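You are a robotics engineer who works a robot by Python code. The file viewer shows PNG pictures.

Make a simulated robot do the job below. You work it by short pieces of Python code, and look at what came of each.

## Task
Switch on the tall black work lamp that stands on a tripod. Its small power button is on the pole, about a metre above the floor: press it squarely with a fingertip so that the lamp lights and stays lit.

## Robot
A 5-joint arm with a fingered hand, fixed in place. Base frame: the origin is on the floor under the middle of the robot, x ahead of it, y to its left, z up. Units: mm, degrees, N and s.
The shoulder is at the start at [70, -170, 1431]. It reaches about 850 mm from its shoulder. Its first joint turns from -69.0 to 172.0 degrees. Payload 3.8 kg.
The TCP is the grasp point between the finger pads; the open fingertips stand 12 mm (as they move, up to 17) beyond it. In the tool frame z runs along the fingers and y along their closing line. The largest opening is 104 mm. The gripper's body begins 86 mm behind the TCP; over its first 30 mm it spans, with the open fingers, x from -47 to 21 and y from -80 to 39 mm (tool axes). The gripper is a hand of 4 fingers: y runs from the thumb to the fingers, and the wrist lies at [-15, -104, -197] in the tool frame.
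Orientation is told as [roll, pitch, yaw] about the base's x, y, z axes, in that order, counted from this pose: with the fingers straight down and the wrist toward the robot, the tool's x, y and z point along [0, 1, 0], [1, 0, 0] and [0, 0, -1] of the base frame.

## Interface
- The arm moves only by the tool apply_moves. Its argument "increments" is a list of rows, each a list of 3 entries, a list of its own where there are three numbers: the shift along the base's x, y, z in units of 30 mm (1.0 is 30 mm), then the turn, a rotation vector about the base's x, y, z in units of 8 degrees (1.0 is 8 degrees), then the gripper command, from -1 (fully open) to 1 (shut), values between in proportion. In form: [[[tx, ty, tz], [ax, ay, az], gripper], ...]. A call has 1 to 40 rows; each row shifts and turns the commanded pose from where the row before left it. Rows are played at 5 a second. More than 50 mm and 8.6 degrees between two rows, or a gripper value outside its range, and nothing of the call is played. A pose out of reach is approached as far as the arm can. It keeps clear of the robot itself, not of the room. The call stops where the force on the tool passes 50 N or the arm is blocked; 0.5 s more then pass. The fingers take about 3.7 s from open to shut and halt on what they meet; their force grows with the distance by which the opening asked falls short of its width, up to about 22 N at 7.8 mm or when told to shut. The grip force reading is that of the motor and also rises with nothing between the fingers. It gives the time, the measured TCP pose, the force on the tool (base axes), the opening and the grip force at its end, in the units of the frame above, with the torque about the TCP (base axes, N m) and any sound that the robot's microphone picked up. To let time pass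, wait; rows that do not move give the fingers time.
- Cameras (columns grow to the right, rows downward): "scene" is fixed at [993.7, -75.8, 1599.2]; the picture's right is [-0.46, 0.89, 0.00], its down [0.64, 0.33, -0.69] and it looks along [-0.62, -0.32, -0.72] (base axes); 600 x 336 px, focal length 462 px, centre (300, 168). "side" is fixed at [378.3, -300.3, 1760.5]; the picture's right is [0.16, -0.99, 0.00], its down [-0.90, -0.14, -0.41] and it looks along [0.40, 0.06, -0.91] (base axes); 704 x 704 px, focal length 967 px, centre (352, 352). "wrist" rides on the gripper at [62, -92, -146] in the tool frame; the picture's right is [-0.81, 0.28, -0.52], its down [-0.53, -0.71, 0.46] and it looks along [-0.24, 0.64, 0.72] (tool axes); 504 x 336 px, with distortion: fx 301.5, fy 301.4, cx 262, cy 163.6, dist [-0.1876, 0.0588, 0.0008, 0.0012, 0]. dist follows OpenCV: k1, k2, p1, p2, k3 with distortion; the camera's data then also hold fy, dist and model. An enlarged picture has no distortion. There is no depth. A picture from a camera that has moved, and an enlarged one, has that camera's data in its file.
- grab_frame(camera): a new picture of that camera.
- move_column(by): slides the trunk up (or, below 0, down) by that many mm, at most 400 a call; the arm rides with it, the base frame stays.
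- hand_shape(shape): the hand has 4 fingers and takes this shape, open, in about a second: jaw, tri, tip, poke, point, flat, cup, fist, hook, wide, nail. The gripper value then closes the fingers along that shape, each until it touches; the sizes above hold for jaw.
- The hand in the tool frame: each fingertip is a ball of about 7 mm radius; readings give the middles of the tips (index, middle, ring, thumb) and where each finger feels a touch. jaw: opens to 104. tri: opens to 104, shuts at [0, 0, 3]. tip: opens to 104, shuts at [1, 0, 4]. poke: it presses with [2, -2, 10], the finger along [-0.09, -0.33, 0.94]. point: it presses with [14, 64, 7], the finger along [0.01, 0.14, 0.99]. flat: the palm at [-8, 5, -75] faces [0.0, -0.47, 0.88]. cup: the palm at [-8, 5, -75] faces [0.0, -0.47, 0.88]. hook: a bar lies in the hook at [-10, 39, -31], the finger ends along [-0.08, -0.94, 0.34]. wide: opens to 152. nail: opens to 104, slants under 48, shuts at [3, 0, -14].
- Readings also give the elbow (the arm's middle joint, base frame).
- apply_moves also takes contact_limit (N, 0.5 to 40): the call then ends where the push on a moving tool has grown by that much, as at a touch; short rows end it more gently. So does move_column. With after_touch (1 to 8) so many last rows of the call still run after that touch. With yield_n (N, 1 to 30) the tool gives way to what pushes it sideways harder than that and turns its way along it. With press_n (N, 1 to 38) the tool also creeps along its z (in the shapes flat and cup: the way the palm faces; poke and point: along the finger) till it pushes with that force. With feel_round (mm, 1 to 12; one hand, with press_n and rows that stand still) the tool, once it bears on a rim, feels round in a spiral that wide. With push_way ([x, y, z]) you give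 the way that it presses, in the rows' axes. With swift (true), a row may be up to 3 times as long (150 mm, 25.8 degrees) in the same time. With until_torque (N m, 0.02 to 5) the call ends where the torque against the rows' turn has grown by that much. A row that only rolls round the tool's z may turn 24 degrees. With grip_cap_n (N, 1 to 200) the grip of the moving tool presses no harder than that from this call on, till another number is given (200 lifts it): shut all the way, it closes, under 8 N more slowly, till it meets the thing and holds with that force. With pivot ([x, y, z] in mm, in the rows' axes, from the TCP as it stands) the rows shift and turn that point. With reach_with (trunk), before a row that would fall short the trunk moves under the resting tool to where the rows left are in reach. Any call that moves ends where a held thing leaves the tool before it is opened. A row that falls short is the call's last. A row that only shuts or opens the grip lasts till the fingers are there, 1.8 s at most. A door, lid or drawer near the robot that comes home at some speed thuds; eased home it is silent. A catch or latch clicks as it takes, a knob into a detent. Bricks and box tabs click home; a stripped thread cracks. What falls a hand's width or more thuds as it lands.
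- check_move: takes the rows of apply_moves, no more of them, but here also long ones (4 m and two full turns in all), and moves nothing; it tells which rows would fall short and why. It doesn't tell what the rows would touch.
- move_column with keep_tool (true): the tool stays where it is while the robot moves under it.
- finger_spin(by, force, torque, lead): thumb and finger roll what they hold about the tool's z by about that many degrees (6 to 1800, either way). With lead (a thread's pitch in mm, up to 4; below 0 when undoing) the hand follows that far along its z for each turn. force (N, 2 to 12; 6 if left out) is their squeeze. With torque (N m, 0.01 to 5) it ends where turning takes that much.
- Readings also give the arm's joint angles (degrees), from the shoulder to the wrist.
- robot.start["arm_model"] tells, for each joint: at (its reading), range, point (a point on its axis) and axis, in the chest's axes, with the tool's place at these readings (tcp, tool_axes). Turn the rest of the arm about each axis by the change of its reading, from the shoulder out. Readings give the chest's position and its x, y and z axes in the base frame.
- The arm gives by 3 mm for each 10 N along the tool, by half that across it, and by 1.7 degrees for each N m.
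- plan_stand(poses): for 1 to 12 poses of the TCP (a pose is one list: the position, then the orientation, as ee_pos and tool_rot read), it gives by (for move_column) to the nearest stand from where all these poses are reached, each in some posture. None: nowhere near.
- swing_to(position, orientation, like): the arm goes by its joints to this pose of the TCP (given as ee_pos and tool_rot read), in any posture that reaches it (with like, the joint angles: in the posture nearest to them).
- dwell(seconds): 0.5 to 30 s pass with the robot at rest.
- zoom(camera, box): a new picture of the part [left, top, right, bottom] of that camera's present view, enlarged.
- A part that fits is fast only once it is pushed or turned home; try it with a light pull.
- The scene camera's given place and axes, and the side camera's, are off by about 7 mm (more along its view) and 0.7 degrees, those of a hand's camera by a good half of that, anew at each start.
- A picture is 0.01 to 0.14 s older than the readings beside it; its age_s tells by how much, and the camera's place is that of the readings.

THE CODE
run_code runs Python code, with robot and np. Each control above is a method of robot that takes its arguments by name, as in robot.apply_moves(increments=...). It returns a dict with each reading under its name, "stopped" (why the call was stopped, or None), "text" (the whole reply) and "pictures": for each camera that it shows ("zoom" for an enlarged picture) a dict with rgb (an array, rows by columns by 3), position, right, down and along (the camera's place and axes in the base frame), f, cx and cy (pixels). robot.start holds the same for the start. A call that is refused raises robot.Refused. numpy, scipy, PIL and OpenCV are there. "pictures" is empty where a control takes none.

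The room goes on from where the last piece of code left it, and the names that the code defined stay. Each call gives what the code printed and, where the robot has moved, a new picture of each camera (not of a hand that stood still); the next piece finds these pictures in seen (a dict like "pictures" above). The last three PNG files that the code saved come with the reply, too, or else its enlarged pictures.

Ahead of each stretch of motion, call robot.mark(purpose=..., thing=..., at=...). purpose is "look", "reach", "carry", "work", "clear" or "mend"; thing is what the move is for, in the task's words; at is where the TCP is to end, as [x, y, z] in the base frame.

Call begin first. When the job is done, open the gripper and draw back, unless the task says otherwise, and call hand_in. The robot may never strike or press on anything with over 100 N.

Request:
begin()

```text
The code runs in /workdir/runs/start0.
t: 0.0
ee_pos: [586.7, -396.6, 1153.1]
tool_rot: [0.0, 0.0, -0.1]
wrist_force: [0.2, -0.6, -0.3]
wrist_torque: [0.03, 0.03, 0.01]
finger_gap: 104.0
gripper_force: 0.0
shape: jaw
fingertips: [[5.9, 58.3, 2.9], [-10.8, 58.6, 4.3], [-28.0, 59.3, -0.4], [0.6, -59.7, 2.1]]
joint angles: [-53.0, 139.3, 0.0, 89.6, 0.0, 0.4, 139.3]
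elbow: [296.8, -391.8, 1561.8]
trunk travel left (down, up): [-883.0, 57.0]
chest position: [-0.1, -0.7, 1431.0]
chest axes: [[1.0, 0.0, -0.0001], [0.0, 1.0, 0.0002], [0.0001, -0.0002, 1.0]]
at 0 s; pictures: scene, wrist, side
```

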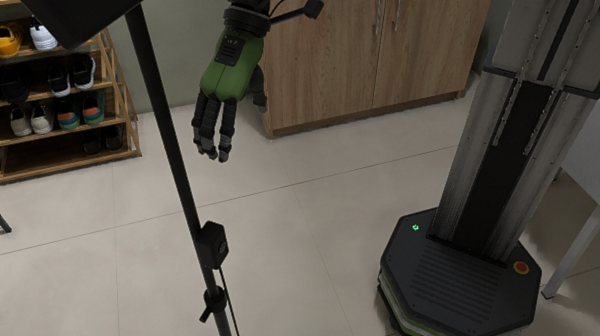

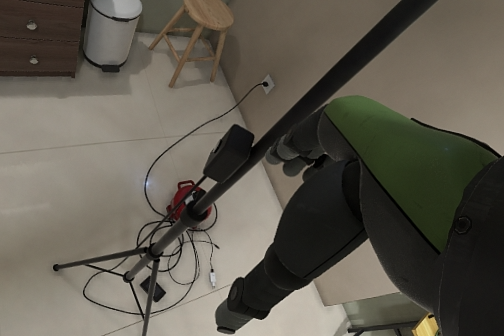

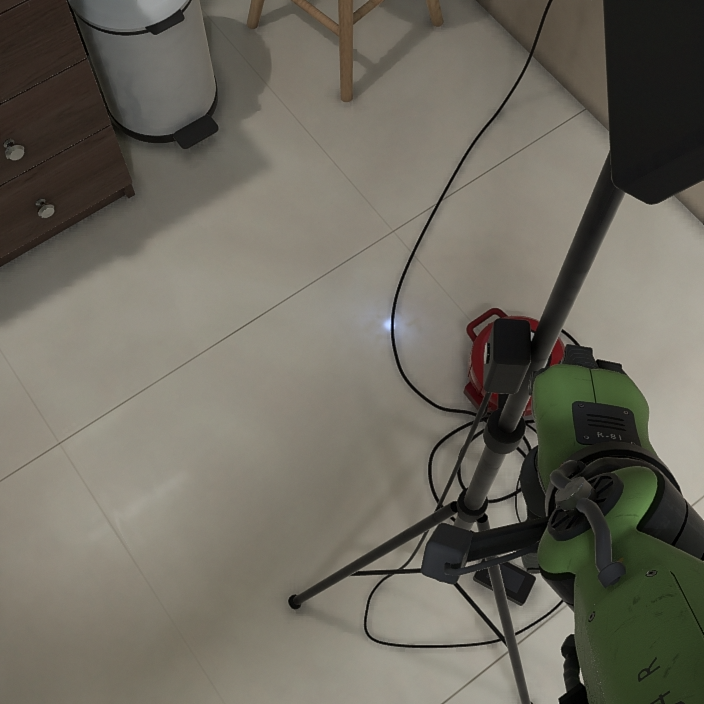

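```python
print(robot.start.keys())
print(robot.start['arm_model'])
for c,p in robot.start['pictures'].items():
    print(c,{k:v for k,v in p.items() if k!='rgb'})
z1=robot.zoom(camera='scene',box=[170,205,260,285])
z2=robot.zoom(camera='side',box=[450,295,570,415])
z3=robot.zoom(camera='wrist',box=[185,110,275,200])
for z in (z1,z2,z3):
    print(z['text']); print({k:v for k,v in z['pictures']['zoom'].items() if k!='rgb'}, z['pictures']['zoom']['rgb'].shape)
```

```text
dict_keys(['stopped', 'text', 't', 'ee_pos', 'tool_rot', 'wrist_force', 'wrist_torque', 'finger_gap', 'gripper_force', 'shape', 'fingertips', 'joint angles', 'elbow', 'trunk travel left (down, up)', 'chest position', 'chest axes', 'pictures', 'arm_model'])
{'at': [-53.0, 139.32, 0.0, 89.64, 0.0, 0.37, 139.32], 'range': [[-66.0, 170.0], [-23.0, 147.0], [0.0, 0.0], [2.0, 144.0], [0.0, 0.0], [-115.0, 115.0], [-172.0, 172.0]], 'point': [[69.9, -100.1, 0.1], [69.9, -169.2, 0.1], [131.6, -235.6, 46.6], [293.4, -390.5, 131.4], [366.1, -410.2, 72.9], [482.9, -411.1, -80.4], [516.0, -411.1, -124.4]], 'axis': [[0.0, -1.0, 0.0002], [-0.6018, 0.0002, 0.7986], [0.0, 0.0, 0.0], [0.5206, 0.7584, 0.3921], [0.0, 0.0, 0.0], [0.5206, 0.7584, 0.3921], [0.6018, -0.0001, -0.7987]], 'slides': [False, False, False, False, False, False, False], 'tcp': [587.3, -396.1, -277.7], 'tool_axes': [[0.0, 1.0, -0.0001], [1.0, 0.0, 0.0], [0.0, -0.0001, -1.0]]}
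scene {'position': array([ 993.7,  -75.8, 1599.2]), 'right': array([-0.4587,  0.8886,  0.    ]), 'down': array([ 0.639 ,  0.3298, -0.6949]), 'along': array([-0.6175, -0.3187, -0.7191]), 'f': 461.6, 'cx': 300.0, 'cy': 168.0, 'age_s': 0.018}
wrist {'position': array([ 493.3, -333.2, 1299. ]), 'right': array([ 0.2757, -0.8111,  0.5159]), 'down': array([-0.7135, -0.5323, -0.4556]), 'along': array([ 0.6441, -0.2425, -0.7255]), 'f': 301.5, 'cx': 262.0, 'cy': 163.6, 'fy': 301.4, 'dist': array([-0.1876,  0.0588,  0.0008,  0.0012,  0.    ]), 'model': 'radial', 'age_s': 0.027}
side {'position': array([ 378.3, -300.3, 1760.5]), 'right': array([ 0.1571, -0.9876,  0.    ]), 'down': array([-0.9026, -0.1436, -0.4058]), 'along': array([ 0.4007,  0.0638, -0.914 ]), 'f': 967.1, 'cx': 352.0, 'cy': 352.0, 'age_s': 0.036}
4.20 times; it has an f, cx and cy of its own
{'position': array([ 993.7,  -75.8, 1599.2]), 'right': array([-0.4587,  0.8886,  0.    ]), 'down': array([ 0.639 ,  0.3298, -0.6949]), 'along': array([-0.6175, -0.3187, -0.7191]), 'f': 1938.6, 'cx': 657.0, 'cy': -155.4, 'age_s': 0.018} (336, 600, 3)
5.87 times; it has an f, cx and cy of its own
{'position': array([ 378.3, -300.3, 1760.5]), 'right': array([ 0.1571, -0.9876,  0.    ]), 'down': array([-0.9026, -0.1436, -0.4058]), 'along': array([ 0.4007,  0.0638, -0.914 ]), 'f': 5673.7, 'cx': -574.9, 'cy': 334.4, 'age_s': 0.036} (704, 704, 3)
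3.62 times; it has an f, cx and cy of its own
{'position': array([ 493.3, -333.2, 1299. ]), 'right': array([ 0.2757, -0.8111,  0.5159]), 'down': array([-0.7135, -0.5323, -0.4556]), 'along': array([ 0.6441, -0.2425, -0.7255]), 'f': 1090.2, 'cx': 370.2, 'cy': 197.8, 'age_s': 0.027} (332, 504, 3)
at 0 s; pictures: 002_zoom.png, 003_zoom.png, 004_zoom.png
```

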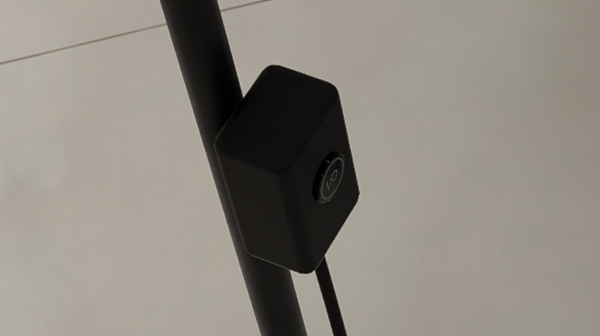

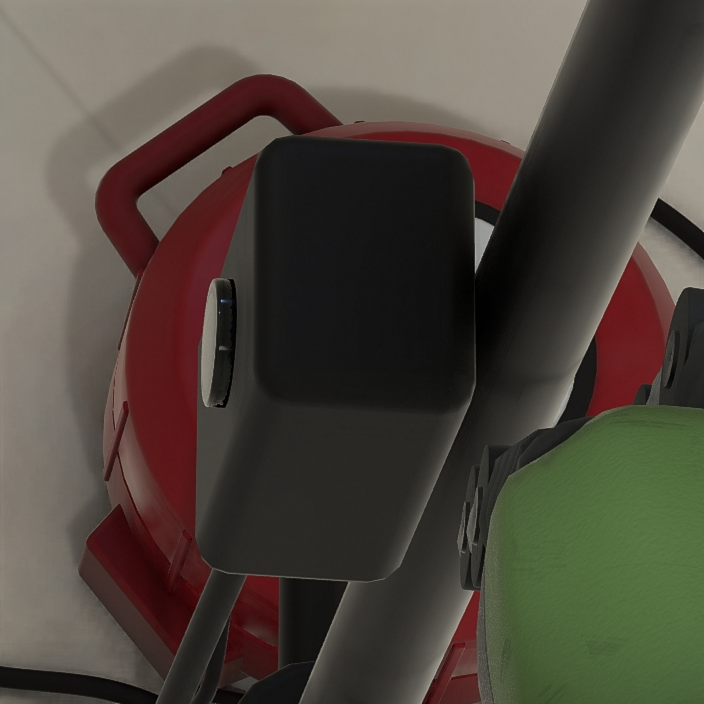

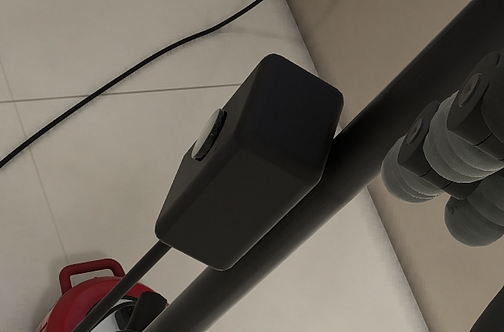

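```python
from PIL import Image
import cv2
Z={}
Z['scene']=robot.zoom(camera='scene',box=[185,216,241,272])['pictures']['zoom']
Z['side']=z2['pictures']['zoom']
Z['wrist']=robot.zoom(camera='wrist',box=[198,120,258,186])['pictures']['zoom']
for c,p in Z.items():
    im=(255*(p['rgb']/255.)**0.5).astype(np.uint8)
    s=1 if c=='side' else 2
    Image.fromarray(cv2.resize(im,None,fx=s,fy=s,interpolation=cv2.INTER_CUBIC)).save(c+'_b.png')
    print(c,p['f'],p['cx'],p['cy'],p['rgb'].shape)
```

```text
scene 2769.5 822.0 -288.0 (336, 600, 3)
side 5673.7 -574.9 334.4 (704, 704, 3)
wrist 1496.4 422.9 219.3 (332, 504, 3)
at 0 s; pictures: scene_b.png, side_b.png, wrist_b.png
```

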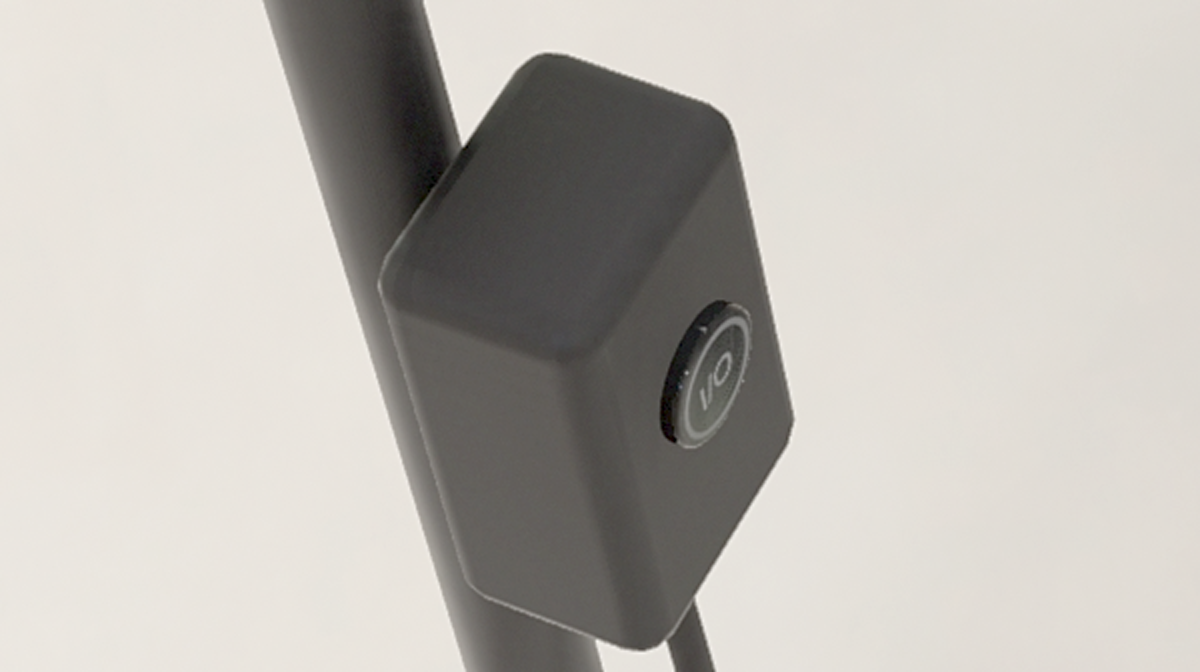

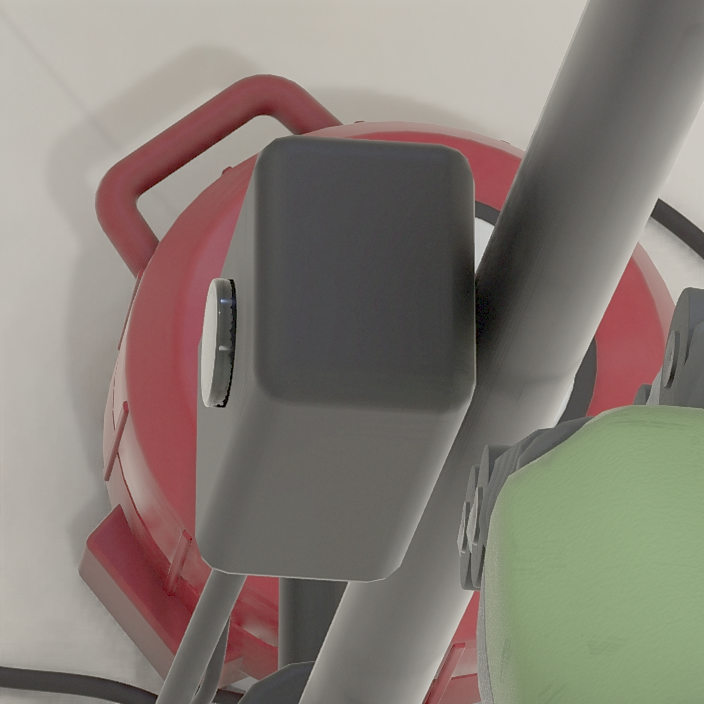

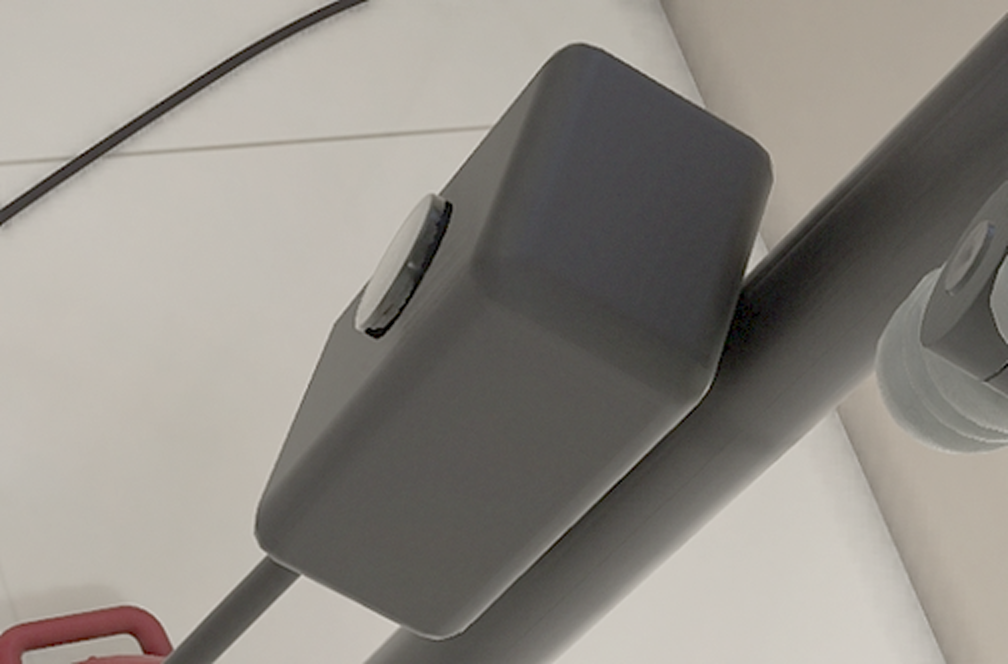

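```python
def ray(p,u,v):
    if 'dist' in p and p.get('dist') is not None:
        K=np.array([[p['f'],0,p['cx']],[0,p['fy'],p['cy']],[0,0,1]])
        x,y=cv2.undistortPoints(np.array([[[u,v]]],float),K,np.array(p['dist']))[0,0]
    else:
        x,y=(u-p['cx'])/p['f'],(v-p['cy'])/p['f']
    d=p['along']+x*p['right']+y*p['down']
    return np.array(p['position'],float),d/np.linalg.norm(d)
def tri(rs):
    A=np.zeros((3,3));b=np.zeros(3)
    for o,d in rs:
        M=np.eye(3)-np.outer(d,d);A+=M;b+=M@o
    X=np.linalg.solve(A,b)
    return X,[np.round((X-o)-((X-o)@d)*d,1) for o,d in rs]
def atz(r,z):
    o,d=r;return o+d*(z-o[2])/d[2]
def proj(p,X):
    q=np.array(X)-p['position'];z=q@p['along']
    return np.stack([p['cx']+p['f']*(q@p['right'])/z,p['cy']+p['f']*(q@p['down'])/z],-1)
rs=[ray(Z['scene'],715/2,381/2),ray(Z['side'],209,343),ray(Z['wrist'],393/2,262/2)]
print(tri(rs)); print(tri(rs[:2]),tri(rs[1:]),tri([rs[0],rs[2]]))
B=tri(rs)[0]
# top center
rt=[ray(Z['scene'],560/2,200/2),ray(Z['side'],367,272),ray(Z['wrist'],627/2,210/2)]
T,e=tri(rt);print(T,e)
for c,pts in dict(side=[((290,136),(440,145)),((474,180),(476,370)),((225,572),(370,580))],scene=[((570/2,56/2),(705/2,101/2)),((520/2,66/2),(390/2,250/2))],wrist=[((600/2,49/2),(755/2,140/2)),((771/2,190/2),(718/2,360/2))]).items():
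    for a,b in pts:
        A=atz(ray(Z[c],*a),T[2]);Bq=atz(ray(Z[c],*b),T[2]);d=Bq-A
        print(c,A.round(1),Bq.round(1),np.degrees(np.arctan2(d[1],d[0])))
```

```text
(array([ 707.93837039, -357.07994594, 1039.09656916]), [array([ 2.3, -6.2,  1.9]), array([-2. ,  0.6, -1. ]), array([-0.3,  5.6, -0.9])])
(array([ 708.00723006, -353.87538317, 1039.81079503]), [array([ 1.6, -3.8,  1. ]), array([-1.6,  3.8, -1. ])]) (array([ 711.54242255, -360.55391856, 1036.1860182 ]), [array([-0.2, -2.5,  0.1]), array([ 0.2,  2.5, -0.1])]) (array([ 706.6341675 , -357.04267646, 1038.06864403]), [array([ 1.6, -5.6,  1.9]), array([-1.6,  5.6, -1.9])])
[ 708.850549   -374.00431643 1066.5942942 ] [array([ 2.1, -5.9,  2.1]), array([-2.1,  1.4, -1.1]), array([-0. ,  4.5, -0.9])]
side [ 730.1 -363.3 1066.6] [ 732.  -383.6 1066.6] -84.792118225529
side [ 727.4 -388.6 1066.6] [ 699.4 -391.2 1066.6] -174.7075544289455
side [ 665.3 -361.  1066.6] [ 667.2 -379.9 1066.6] -84.36449109101356
scene [ 689.7 -378.2 1066.6] [ 687.9 -360.  1066.6] 95.73556685381277
scene [ 693.7 -382.7 1066.6] [ 722.9 -380.5 1066.6] 4.32435160865602
wrist [ 727.6 -368.2 1066.6] [ 729.5 -388.2 1066.6] -84.72202527542395
wrist [ 724.4 -392.3 1066.6] [ 699.  -394.5 1066.6] -175.03111257611772
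at 0 s; pictures: none, as the robot has not moved
```

```python
from scipy.spatial.transform import Rotation as Rot
from scipy.optimize import least_squares
am=robot.start['arm_model']
q0=np.array(am['at']);P=np.array(am['point']);AX=np.array(am['axis']);RG=np.array(am['range'])
idx=[0,1,3,5,6]
R0=np.array([[0,1,0],[1,0,0],[0,0,-1.]]).T
def fk(q,h=1431.):
    R=np.eye(3);t=np.zeros(3);pts=[]
    for i in range(7):
        pts.append(R@P[i]+t)
        if i in idx:
            Ri=Rot.from_rotvec(AX[i]/np.linalg.norm(AX[i])*np.radians(q[i]-q0[i])).as_matrix()
            t=t+R@(P[i]-Ri@P[i]);R=R@Ri
    c=np.array([-0.1,-0.7,h])
    return R@np.array(am['tcp'])+t+c,R@np.array(am['tool_axes']).T,np.array(pts)+c
def rpy(R): return Rot.from_matrix(R@R0.T).as_euler('xyz',degrees=True)
def Rof(r): return Rot.from_euler('xyz',r,degrees=True).as_matrix()@R0
def full(x):
    q=np.zeros(7);q[idx]=x;return q
n=np.array([np.cos(np.radians(95.1)),np.sin(np.radians(95.1)),0])
SH=dict(poke=(np.array([2,-2,10.]),np.array([-0.09,-0.33,0.94])),point=(np.array([14,64,7.]),np.array([0.01,0.14,0.99])))
rng=np.random.default_rng(0)
def sols(shape,tgt,h,dirn=-n,N=40):
    tp,fd=SH[shape];fd=fd/np.linalg.norm(fd);out=[]
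    def f(x):
        p,R,_=fk(full(x),h);return np.r_[p+R@tp-tgt,200*(R@fd-dirn)]
    for k in range(N):
        s=least_squares(f,rng.uniform(RG[idx,0],RG[idx,1]),bounds=(RG[idx,0],RG[idx,1]),max_nfev=80)
        if s.cost<300 and not any(np.abs(s.x-o[0]).max()<2 for o in out): out.append((s.x,s.cost))
    return out
np.set_printoptions(suppress=True,precision=2,linewidth=200)
for sh in SH:
    for h in (1431,1330,1200):
        for x,c in sols(sh,B,h,N=16):
            p,R,pts=fk(full(x),h)
            print(sh,h,x.round(0),round(c,1),'tcp',p.round(0),'rpy',rpy(R).round(0),'elb',pts[3].round(0),'wr',pts[5].round(0),'cam',(p+R@[62,-92,-146]).round(0))
```

```text
at 0 s; pictures: none, as the robot has not moved
```

```python
print(fk(q0)[0],rpy(fk(q0)[1]))
def sols(shape,tgt,h,dirn=-n,N=40):
    tp,fd=SH[shape];fd=fd/np.linalg.norm(fd);out=[]
    def f(x):
        p,R,_=fk(full(x),h);return np.r_[p+R@tp-tgt,20*(R@fd-dirn)]
    for k in range(N):
        s=least_squares(f,rng.uniform(RG[idx,0],RG[idx,1]) if k else q0[idx],bounds=(RG[idx,0],RG[idx,1]),max_nfev=60)
        p,R,_=fk(full(s.x),h)
        ang=np.degrees(np.arccos((R@fd)@dirn));e=np.linalg.norm(p+R@tp-tgt)
        if ang<50 and e<10 and not any(np.abs(s.x-o[0]).max()<5 for o in out): out.append((s.x,ang,e))
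    return sorted(out,key=lambda o:o[1])
import time
t0=time.time()
for sh in SH:
    for h in (1431,1300,1150,1040,900):
        for x,a,e in sols(sh,B,h,N=6)[:3]:
            p,R,pts=fk(full(x),h)
            print(sh,h,x.round(0),round(a,1),round(e,1),'tcp',p.round(0),'rpy',rpy(R).round(0),'elb',pts[3].round(0),'wr',pts[5].round(0),'cam',(p+R@[62,-92,-146]).round(0))
print(time.time()-t0)
```

```text
[ 587.2 -396.8 1153.3] [-0.01  0.    0.  ]
poke 1431 [ 31.  12.  69. -47. -82.] 17.9 0.2 tcp [ 705. -349. 1044.] rpy [-62.  24.  46.] elb [ 266. -243. 1162.] wr [ 549. -271. 1184.] cam [ 537. -296. 1095.]
poke 1431 [ 43.  12.   2.  64. -72.] 23.9 0.2 tcp [ 701. -349. 1040.] rpy [-100.  -18.   51.] elb [ 316. -240. 1206.] wr [ 490. -298.  988.] cam [ 560. -313.  929.]
poke 1300 [ 35.  14.  86. -64. -81.] 16.1 0.2 tcp [ 705. -348. 1044.] rpy [-66.  21.  43.] elb [ 282. -253. 1047.] wr [ 539. -265. 1169.] cam [ 535. -291. 1079.]
poke 1150 [ 45.  16.  96. -75. -79.] 14.4 0.2 tcp [ 705. -348. 1043.] rpy [-73.  14.  40.] elb [ 321. -261.  938.] wr [ 523. -261. 1140.] cam [ 532. -287. 1050.]
poke 1040 [ 55.  16.  98. -78. -79.] 13.8 0.2 tcp [ 704. -348. 1043.] rpy [-78.   7.  38.] elb [ 353. -262.  875.] wr [ 511. -260. 1112.] cam [ 533. -285. 1025.]
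poke 900 [ 69.  15.  93. -77. -79.] 14.0 0.2 tcp [ 703. -348. 1042.] rpy [-84.  -2.  38.] elb [ 387. -258.  811.] wr [ 500. -261. 1073.] cam [ 539. -285.  992.]
point 1431 [ 28.  17.  80. -58. -85.] 41.1 0.4 tcp [ 674. -390. 1086.] rpy [-65.  31.  44.] elb [ 249. -271. 1160.] wr [ 526. -295. 1223.] cam [ 509. -330. 1139.]
point 1300 [ 33.  20.  96. -72. -82.] 38.7 0.4 tcp [ 668. -388. 1082.] rpy [-70.  27.  40.] elb [ 268. -285. 1048.] wr [ 509. -286. 1201.] cam [ 500. -321. 1115.]
point 1150 [ 43.  22. 105. -82. -80.] 36.6 0.4 tcp [ 660. -387. 1073.] rpy [-77.  18.  35.] elb [ 306. -295.  939.] wr [ 484. -279. 1161.] cam [ 491. -314. 1075.]
point 1150 [-37. 147. 104. -33.  76.] 48.6 2.9 tcp [ 657. -400. 1058.] rpy [-65.   3.  40.] elb [ 266. -355. 1358.] wr [ 470. -333. 1160.] cam [ 485. -338. 1068.]
point 1040 [ 53.  22. 107. -84. -80.] 35.9 0.4 tcp [ 655. -386. 1065.] rpy [-82.  10.  33.] elb [ 338. -297.  873.] wr [ 469. -277. 1125.] cam [ 489. -312. 1041.]
point 1040 [-28. 147. 108. -41.  72.] 45.4 2.1 tcp [ 654. -397. 1050.] rpy [-76.  -4.  40.] elb [ 228. -355. 1279.] wr [ 451. -322. 1104.] cam [ 485. -334. 1018.]
point 900 [ 67.  21. 103. -83. -80.] 36.3 0.4 tcp [ 651. -387. 1053.] rpy [-87.  -0.  33.] elb [ 373. -292.  804.] wr [ 456. -280. 1076.] cam [ 493. -313.  997.]
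point 900 [-16. 147. 102. -29.  80.] 49.8 3.5 tcp [ 654. -401. 1035.] rpy [-75. -16.  42.] elb [ 175. -355. 1167.] wr [ 441. -339. 1067.] cam [ 489. -338.  987.]
1.3507473468780518
at 0 s; pictures: none, as the robot has not moved
```

```python
S=robot.start['pictures']
for c in S:
    im=(255*(S[c]['rgb']/255.)**0.55).astype(np.uint8)
    s=1.5 if c=='side' else 2
    Image.fromarray(cv2.resize(im,None,fx=s,fy=s,interpolation=cv2.INTER_CUBIC)).save(c+'_f.png')
for z in (400,900,1100,1200,1300,1350,1400,1450):
    X=[711,-400,z];print(z,proj(S['scene'],X),proj(S['side'],X))
for nm,c,uv in [('cab L','scene',(270,138)),('cab R','scene',(465,97)),('shoe','scene',(140,155)),('wall','scene',(170,107)),('wall side','side',(450,0)),('wall side2','side',(700,220)),('foot','side',(294,602)),('drawer','side',(133,195)),('table','scene',(547,295))]:
    print(nm,atz(ray(S[c],*uv),0).round(0))
print(robot.plan_stand(poses=[[705,-349,1044,-62,24,46]])['text'])
```

```text
400 [235.87 388.94] [458.37 539.79]
900 [206.34 285.25] [511.58 418.93]
1100 [185.18 211.  ] [551.51 328.24]
1200 [170.57 159.7 ] [580.04 263.46]
1300 [151.69  93.43] [618.08 177.05]
1350 [140.03  52.47] [642.3  122.05]
1400 [126.37   4.53] [671.36  56.04]
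1450 [110.16 -52.37] [706.89 -24.66]
cab L [ -499. -1020.     0.]
cab R [-1304.  -211.     0.]
shoe [  -96. -1530.     0.]
wall [ -467. -1637.     0.]
wall side [2090. -264.    0.]
wall side2 [1568. -858.    0.]
foot [ 651. -152.    0.]
drawer [1440.  345.    0.]
table [-213.  359.    0.]
by: 0.0
at 0 s; pictures: scene, wrist, side, scene_f.png, wrist_f.png, side_f.png
```

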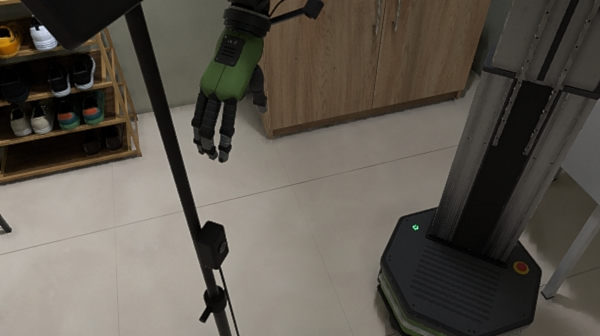

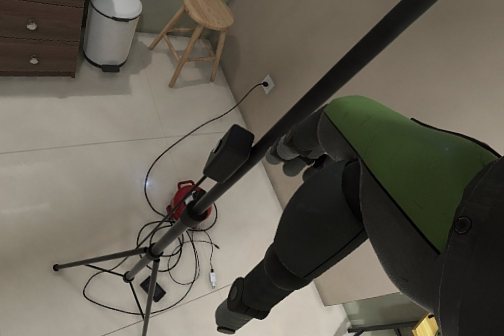

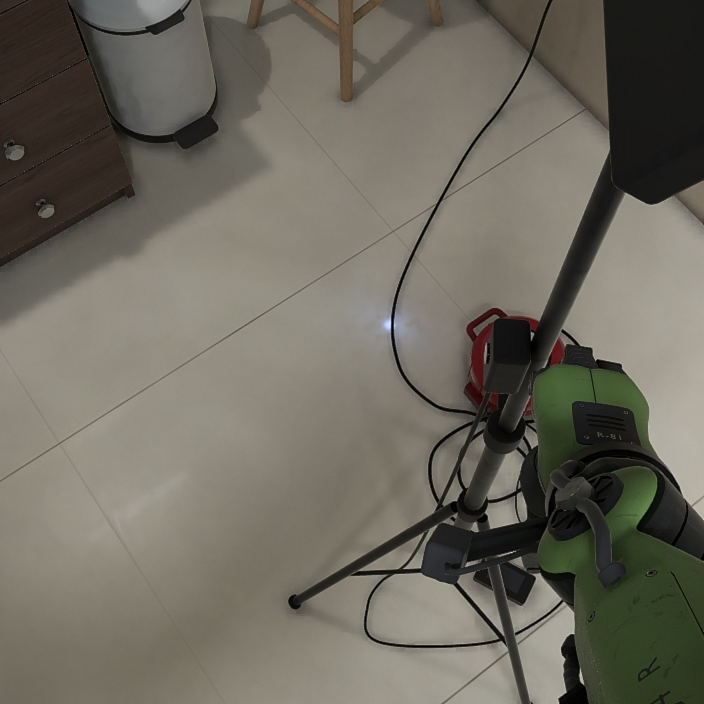

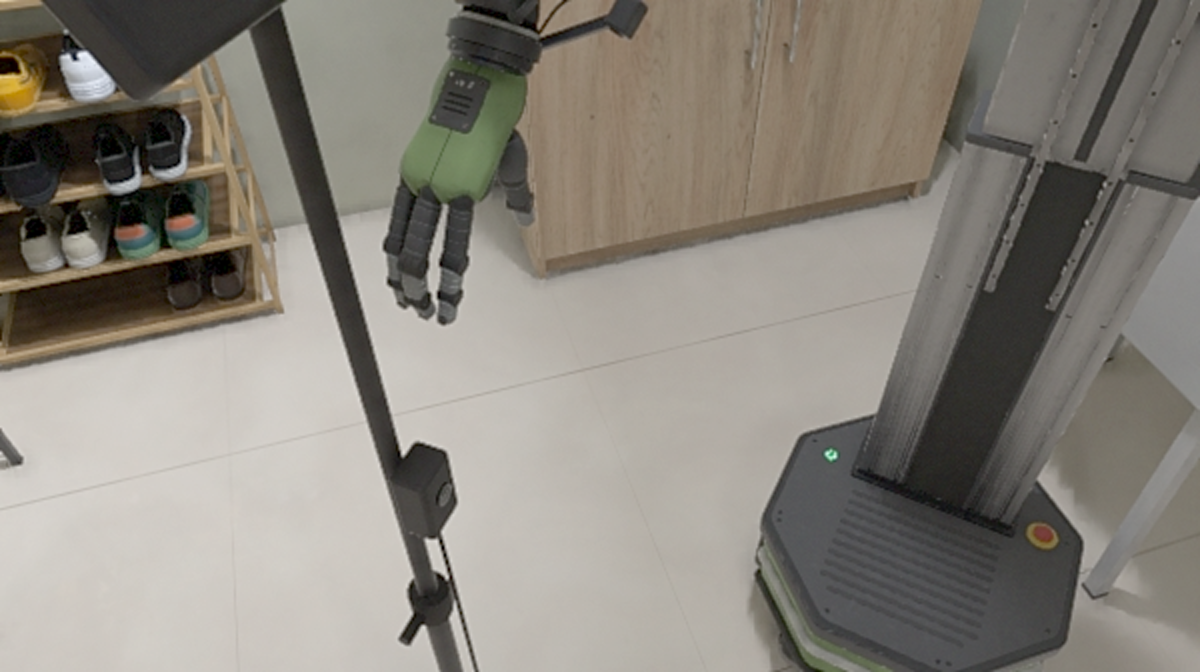

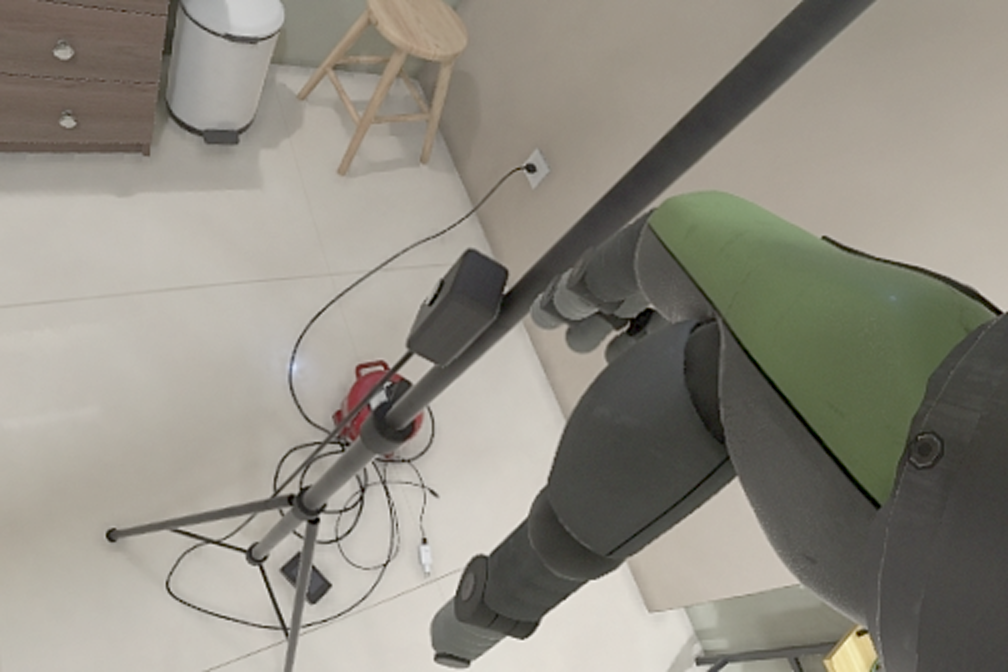

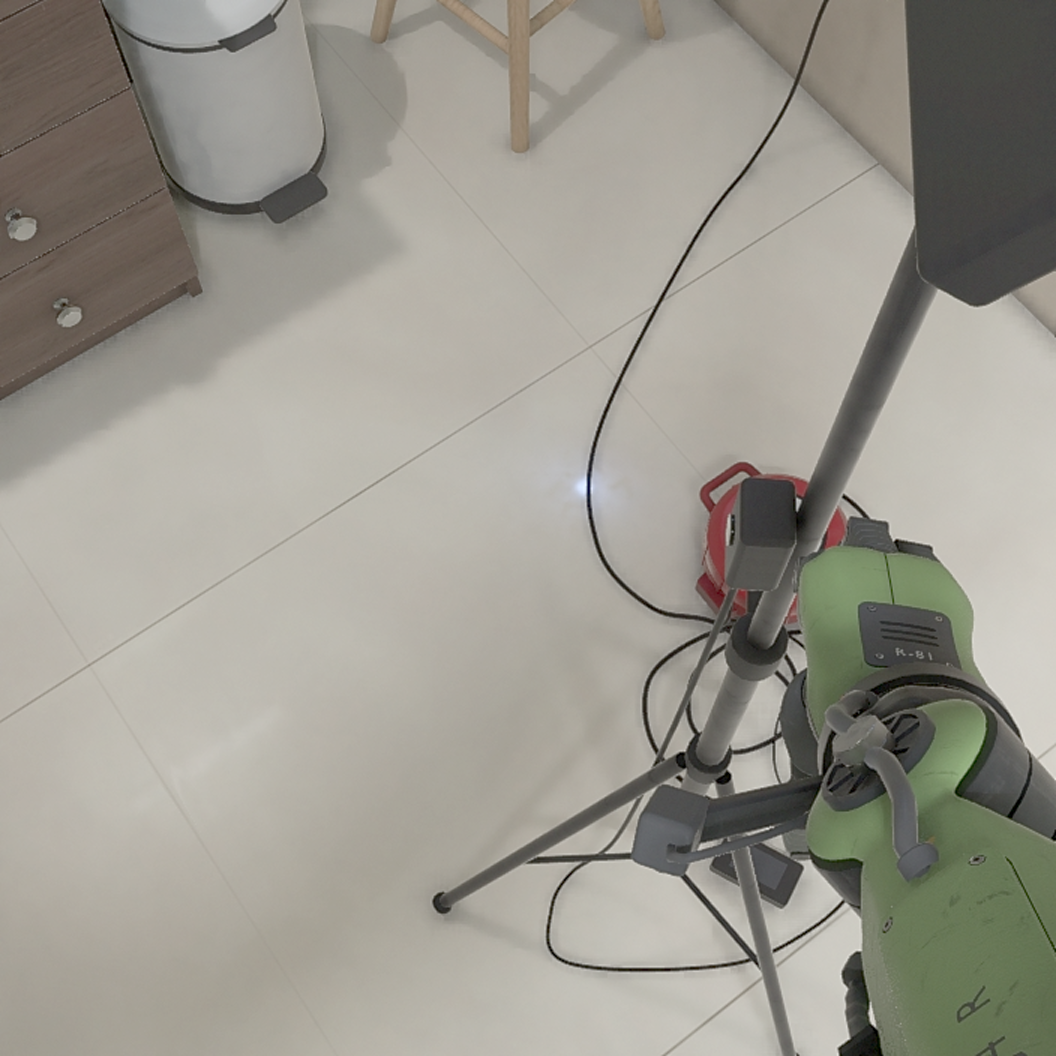

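```python
print('head',atz(ray(S['side'],612,180),1410),atz(ray(S['side'],655,203),1400),atz(ray(S['scene'],70,49),1400))
tp,fd=SH['poke'];fd=fd/np.linalg.norm(fd);tc=tp-7*fd
def ik(center,h,x0):
    def f(x):
        p,R,_=fk(full(x),h);return np.r_[p+R@tc-center,5*(R@fd+n)]
    return least_squares(f,x0,bounds=(RG[idx,0],RG[idx,1])).x
H=1311.
xg=ik(B+n*7,H,[35,14,86,-64,-81]);xp=ik(B+n*47,H,xg)
print(xg,xp,np.degrees(np.arccos(-(fk(full(xg),H)[1]@fd)@n)))
corn=np.array([[a,b,c] for a in(-47,23) for b in(-55,41) for c in(-129,-12)]+[[2,-2,10],[62,-92,-146]])
def clr(x,h):
    p,R,pts=fk(full(x),h);W=p+corn@R.T
    return min(np.linalg.norm(W[:,:2]-[711,-400],axis=1).min()-12,np.linalg.norm(W[:,:2]-[709,-374],axis=1).min()-22)
xs=q0[idx]
def path(c,s):
    s=np.asarray(s)[:,None];c=c.reshape(3,5)
    return xs+(xp-xs)*s+sum(c[k]*np.sin((k+1)*np.pi*s) for k in range(3))
ss=np.linspace(0,1,21)
def cost(c):
    X=path(c,ss);F=[fk(full(x),H) for x in X]
    p=np.array([f[0] for f in F]);w=np.array([f[2][5] for f in F])
    dr=np.array([Rot.from_matrix(F[i+1][1]@F[i][1].T).as_rotvec(degrees=True) for i in range(20)])
    cl=np.array([clr(x,H) for x in X]);need=np.minimum(70,30+400*np.minimum(ss,1-ss))
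    return np.r_[np.diff(p,axis=0).ravel()/4,np.diff(X,axis=0).ravel(),dr.ravel(),np.maximum(0,need-cl),np.maximum(0,X-RG[idx,1]+6).ravel()*3,np.maximum(0,RG[idx,0]+6-X).ravel()*3]
sol=least_squares(cost,np.zeros(15),max_nfev=30)
for nm,c in (('lin',np.zeros(15)),('opt',sol.x)):
    print(nm)
    for x in path(c,np.linspace(0,1,11)):
        p,R,pts=fk(full(x),H);print(x.round(0),p.round(0),rpy(R).round(0),'el',pts[3].round(0),'wr',pts[5].round(0),round(clr(x,H)))
```

```text
head [ 629.56 -373.65 1410.  ] [ 627.66 -394.93 1400.  ] [ 789.44 -388.08 1400.  ]
[ 34.43  13.96  84.66 -62.41 -80.68] [ 32.62  10.5   88.79 -63.39 -81.23] 16.328178214152704
lin
[-53. 139.  90.   0. 139.] [ 587. -397. 1033.] [-0.  0.  0.] el [ 293. -391. 1442.] wr [ 483. -412. 1231.] 59
[-44. 126.  90.  -6. 117.] [ 591. -480. 1078.] [-11. -12.   4.] el [ 232. -443. 1434.] wr [ 448. -469. 1250.] 87
[-36. 114.  89. -12.  95.] [ 577. -553. 1105.] [-24. -19.   8.] el [ 173. -481. 1404.] wr [ 410. -511. 1248.] 146
[-27. 101.  89. -19.  73.] [ 554. -611. 1111.] [-36. -22.  10.] el [ 125. -504. 1353.] wr [ 379. -536. 1229.] 193
[-19.  88.  89. -25.  51.] [ 532. -646. 1096.] [-46. -21.  10.] el [  94. -509. 1289.] wr [ 361. -542. 1197.] 219
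[-10.  75.  89. -32.  29.] [ 520. -655. 1065.] [-54. -16.  10.] el [  83. -498. 1219.] wr [ 360. -530. 1160.] 220
[ -2.  62.  89. -38.   7.] [ 526. -636. 1029.] [-58. -10.  10.] el [  95. -470. 1151.] wr [ 377. -500. 1127.] 195
[  7.  49.  89. -44. -15.] [ 552. -588.  999.] [-60.  -2.  13.] el [ 126. -427. 1094.] wr [ 410. -453. 1106.] 147
[ 15.  36.  89. -51. -37.] [ 596. -515.  985.] [-61.   6.  20.] el [ 172. -371. 1055.] wr [ 452. -391. 1104.] 81
[ 24.  23.  89. -57. -59.] [ 650. -420.  999.] [-62.  13.  32.] el [ 224. -305. 1039.] wr [ 495. -319. 1124.] 0
[ 33.  10.  89. -63. -81.] [ 703. -308. 1043.] [-65.  19.  47.] el [ 275. -232. 1046.] wr [ 532. -238. 1169.] 19
opt
[-53. 139.  90.   0. 139.] [ 587. -397. 1033.] [-0.  0.  0.] el [ 293. -391. 1442.] wr [ 483. -412. 1231.] 59
[-45. 125.  99.  -8. 118.] [ 552. -424. 1036.] [-5. -7.  6.] el [ 230. -447. 1428.] wr [ 425. -437. 1220.] 100
[-38. 111. 106. -14.  96.] [ 531. -432. 1040.] [-11. -14.  13.] el [ 169. -486. 1391.] wr [ 381. -441. 1206.] 127
[-30.  97. 111. -20.  74.] [ 523. -433. 1045.] [-21. -20.  20.] el [ 118. -507. 1335.] wr [ 352. -436. 1188.] 139
[-23.  82. 114. -25.  51.] [ 522. -427. 1043.] [-31. -23.  26.] el [  80. -506. 1258.] wr [ 334. -419. 1164.] 142
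[-16.  65. 117. -31.  27.] [ 524. -409. 1032.] [-41. -24.  30.] el [  59. -479. 1167.] wr [ 327. -386. 1134.] 138
[ -9.  48. 119. -39.   3.] [ 532. -378. 1020.] [-49. -22.  31.] el [  62. -421. 1081.] wr [ 332. -338. 1113.] 125
[ -2.  32. 119. -47. -21.] [ 551. -343. 1013.] [-54. -16.  33.] el [  91. -349. 1022.] wr [ 356. -290. 1109.] 107
[  8.  20. 114. -54. -43.] [ 587. -317. 1012.] [-58.  -7.  36.] el [ 142. -286.  999.] wr [ 400. -256. 1118.] 85
[ 19.  13. 103. -60. -63.] [ 642. -306. 1021.] [-62.   6.  41.] el [ 208. -249. 1010.] wr [ 463. -240. 1137.] 66
[ 33.  10.  89. -63. -81.] [ 703. -308. 1043.] [-65.  19.  47.] el [ 275. -232. 1046.] wr [ 532. -238. 1169.] 19
at 0 s; pictures: none, as the robot has not moved
```

```python
def rows_from(poses,p,R,g=-1):
    rows=[]
    for p2,R2 in poses:
        rows.append([list(map(float,(p2-p)/30)),list(map(float,Rot.from_matrix(R2@R.T).as_rotvec(degrees=True)/8)),g]);p,R=p2,R2
    return rows
N=34
v=np.minimum(1,np.minimum((np.arange(N)+.7)/4,(N-np.arange(N)-.4)/8));sN=np.cumsum(v)/v.sum()
X=path(sol.x,sN)
rows=rows_from([fk(full(x),1431)[:2] for x in X],np.array(robot.start['ee_pos']),Rof(robot.start['tool_rot']))
print(max(np.linalg.norm(r[0]) for r in rows)*30,max(np.linalg.norm(r[1]) for r in rows)*8,np.abs(np.diff(X,axis=0)).max(0))
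print(robot.check_move(increments=rows)['text'])
rows2=rows+rows_from([fk(full(ik(B+n*d,H,xg)),1431)[:2] for d in (30,15,0)],*fk(full(X[-1]),1431)[:2])
print(robot.check_move(increments=rows2)['text'])
```

```text
19.910117488581488 4.812043062604892 [4.08 6.27 3.99 3.   8.63]
every row is in reach
fingertips at the last pose, as now bent (base frame): [[740.0, -270.0, 1137.0], [750.0, -271.0, 1151.0], [756.0, -270.0, 1167.0], [667.0, -350.0, 1181.0]]
every row is in reach
fingertips at the last pose, as now bent (base frame): [[746.0, -320.0, 1135.0], [756.0, -321.0, 1148.0], [763.0, -319.0, 1164.0], [669.0, -394.0, 1184.0]]
at 0 s; pictures: scene, wrist, side
```

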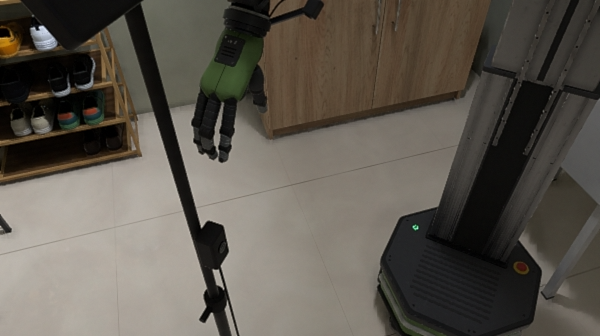

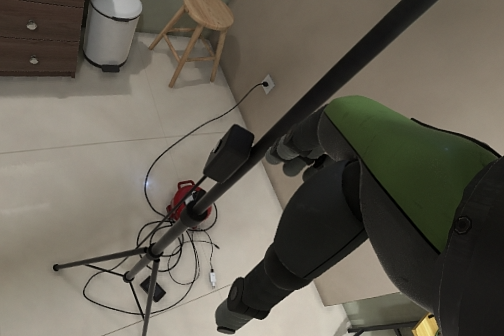

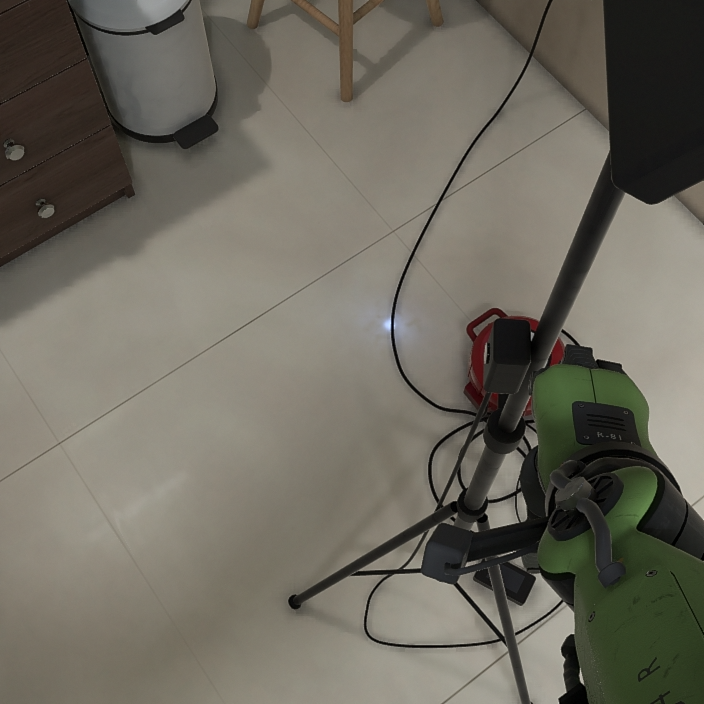

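```python
pp=fk(full(xp),H)[0]
robot.mark(purpose='reach',thing='power button of the work lamp',at=[float(a) for a in pp.round(0)])
r=robot.hand_shape(shape='poke');print(r['text'])
r=robot.move_column(by=-120);print(r['text'])
if r['stopped'] is None:
    rows=rows_from([fk(full(x),H)[:2] for x in X],np.array(r['ee_pos']),Rof(r['tool_rot']))
    ck=robot.check_move(increments=rows)['text'];print(ck)
    if ck.startswith('every row'):
        r=robot.apply_moves(increments=rows);print(r['text'])
```

```text
t: 1.6
ee_pos: [586.5, -396.6, 1153.2]
tool_rot: [0.0, 0.0, -0.1]
wrist_force: [-0.6, 0.3, -0.2]
wrist_torque: [-0.01, 0.01, 0.01]
finger_gap: 0.0
gripper_force: 0.1
shape: poke
fingertips: [[0.7, 7.6, 5.6], [-9.0, -4.0, -46.7], [-24.6, -6.8, -50.2], [10.8, 1.1, -39.7]]
joint angles: [-53.0, 139.3, 0.0, 89.7, 0.0, 0.3, 139.3]
elbow: [296.8, -391.8, 1561.8]
trunk travel left (down, up): [-883.0, 57.0]
chest position: [-0.2, -0.7, 1431.0]
chest axes: [[1.0, 0.0, 0.0], [0.0, 1.0, 0.0003], [0.0, -0.0003, 1.0]]
t: 3.5
ee_pos: [588.1, -396.7, 1033.0]
tool_rot: [0.1, 0.0, -0.1]
wrist_force: [0.0, -0.3, -0.3]
wrist_torque: [0.02, -0.02, 0.01]
finger_gap: 0.0
gripper_force: 0.1
shape: poke
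fingertips: [[1.4, -0.2, 3.2], [-9.1, -3.9, -46.9], [-25.4, -6.7, -55.0], [6.3, -3.3, -40.7]]
joint angles: [-52.9, 139.3, 0.0, 89.6, 0.0, 0.5, 139.3]
elbow: [291.8, -392.2, 1442.4]
trunk travel left (down, up): [-763.0, 177.0]
chest position: [-0.2, 0.3, 1309.9]
chest axes: [[1.0, 0.0, 0.0], [0.0, 1.0, 0.0], [0.0, 0.0, 1.0]]
every row is in reach
fingertips at the last pose, as now bent (base frame): [[703.0, -310.0, 1040.0], [678.0, -277.0, 1070.0], [680.0, -275.0, 1088.0], [674.0, -280.0, 1055.0]]
t: 10.8
ee_pos: [702.3, -308.2, 1042.8]
tool_rot: [-64.9, 19.4, 46.8]
wrist_force: [-0.1, -0.8, -0.1]
wrist_torque: [-0.02, 0.02, 0.01]
finger_gap: 0.0
gripper_force: 0.0
shape: poke
fingertips: [[1.4, -0.2, 3.2], [-9.1, -3.9, -46.9], [-25.4, -6.7, -55.0], [6.3, -3.3, -40.7]]
joint angles: [32.3, 10.5, 0.0, 89.0, 0.0, -63.4, -81.3]
elbow: [269.6, -230.5, 1044.5]
joints allow a turn about the tool's z of: [0.0, -10.0]
trunk travel left (down, up): [-763.0, 177.0]
chest position: [-0.0, -0.6, 1313.4]
chest axes: [[1.0, 0.0, -0.0001], [0.0, 1.0, 0.0001], [0.0001, -0.0001, 1.0]]
at 11 s; pictures: scene, wrist, side
```

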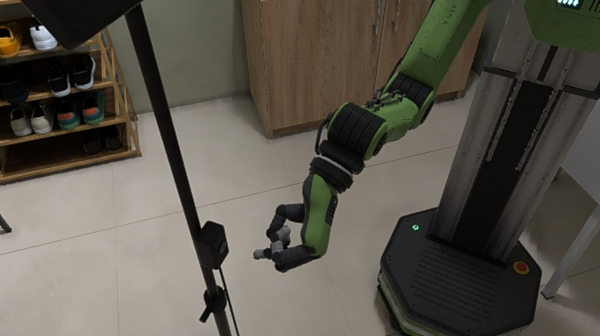

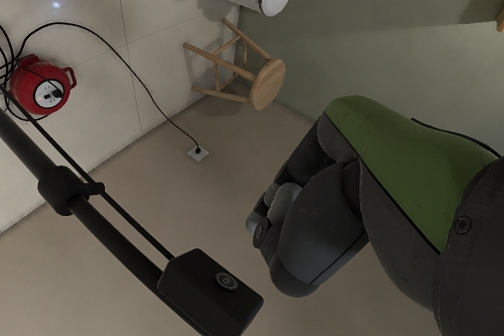

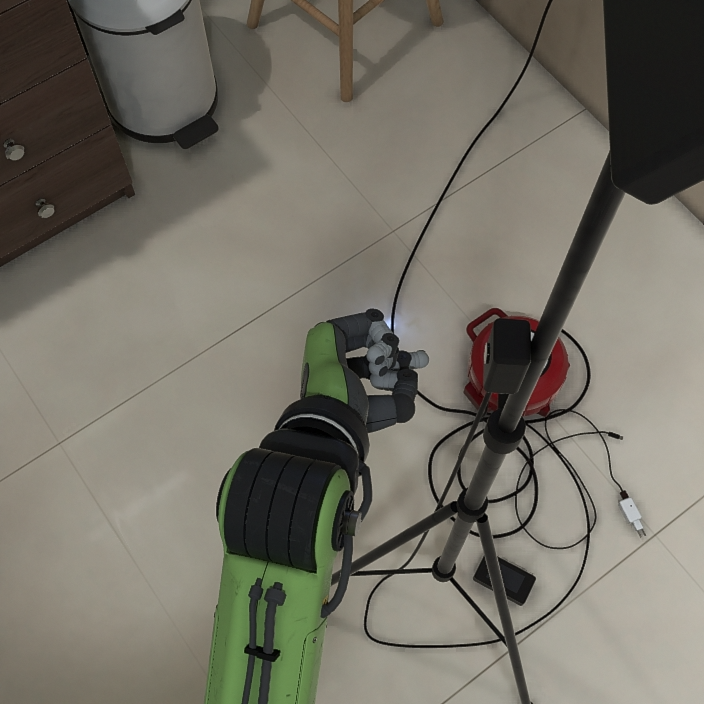

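```python
p=np.array(r['ee_pos']);R=Rof(r['tool_rot']);tips=p+np.array(r['fingertips'])@R.T;print(tips)
Y={}
Y['scene']=robot.zoom(camera='scene',box=[192,218,292,274])['pictures']['zoom']
Y['side']=robot.zoom(camera='side',box=[385,292,505,412])['pictures']['zoom']
Y['wrist']=robot.zoom(camera='wrist',box=[180,205,310,305])['pictures']['zoom']
for c,q in Y.items():
    im=(255*(q['rgb']/255.)**0.5).astype(np.uint8)
    s=1 if c=='side' else 2
    im=cv2.resize(im,None,fx=s,fy=s,interpolation=cv2.INTER_CUBIC)
    for W,col in ((tips[0],(255,0,0)),(B,(0,255,0))):
        u=proj(q,W)*s;print(c,u)
        cv2.drawMarker(im,tuple(int(round(a)) for a in u),col,cv2.MARKER_CROSS,10,1)
    u=proj(q,tips[0])*s;cv2.circle(im,tuple(int(round(a)) for a in u),int(7*s*q['f']/((tips[0]-q['position'])@q['along'])),(255,0,0),1)
    Image.fromarray(im).save(c+'_c.png')
```

```text
[[ 703.25 -310.55 1040.39]
 [ 678.03 -277.64 1070.63]
 [ 680.06 -274.87 1088.73]
 [ 673.98 -280.61 1054.8 ]]
scene [659.6  457.98]
scene [311.65 342.79]
side [247.   354.81]
side [583.19 376.25]
wrist [596.46 107.93]
wrist [378.11 465.85]
at 11 s; pictures: scene_c.png, side_c.png, wrist_c.png
```

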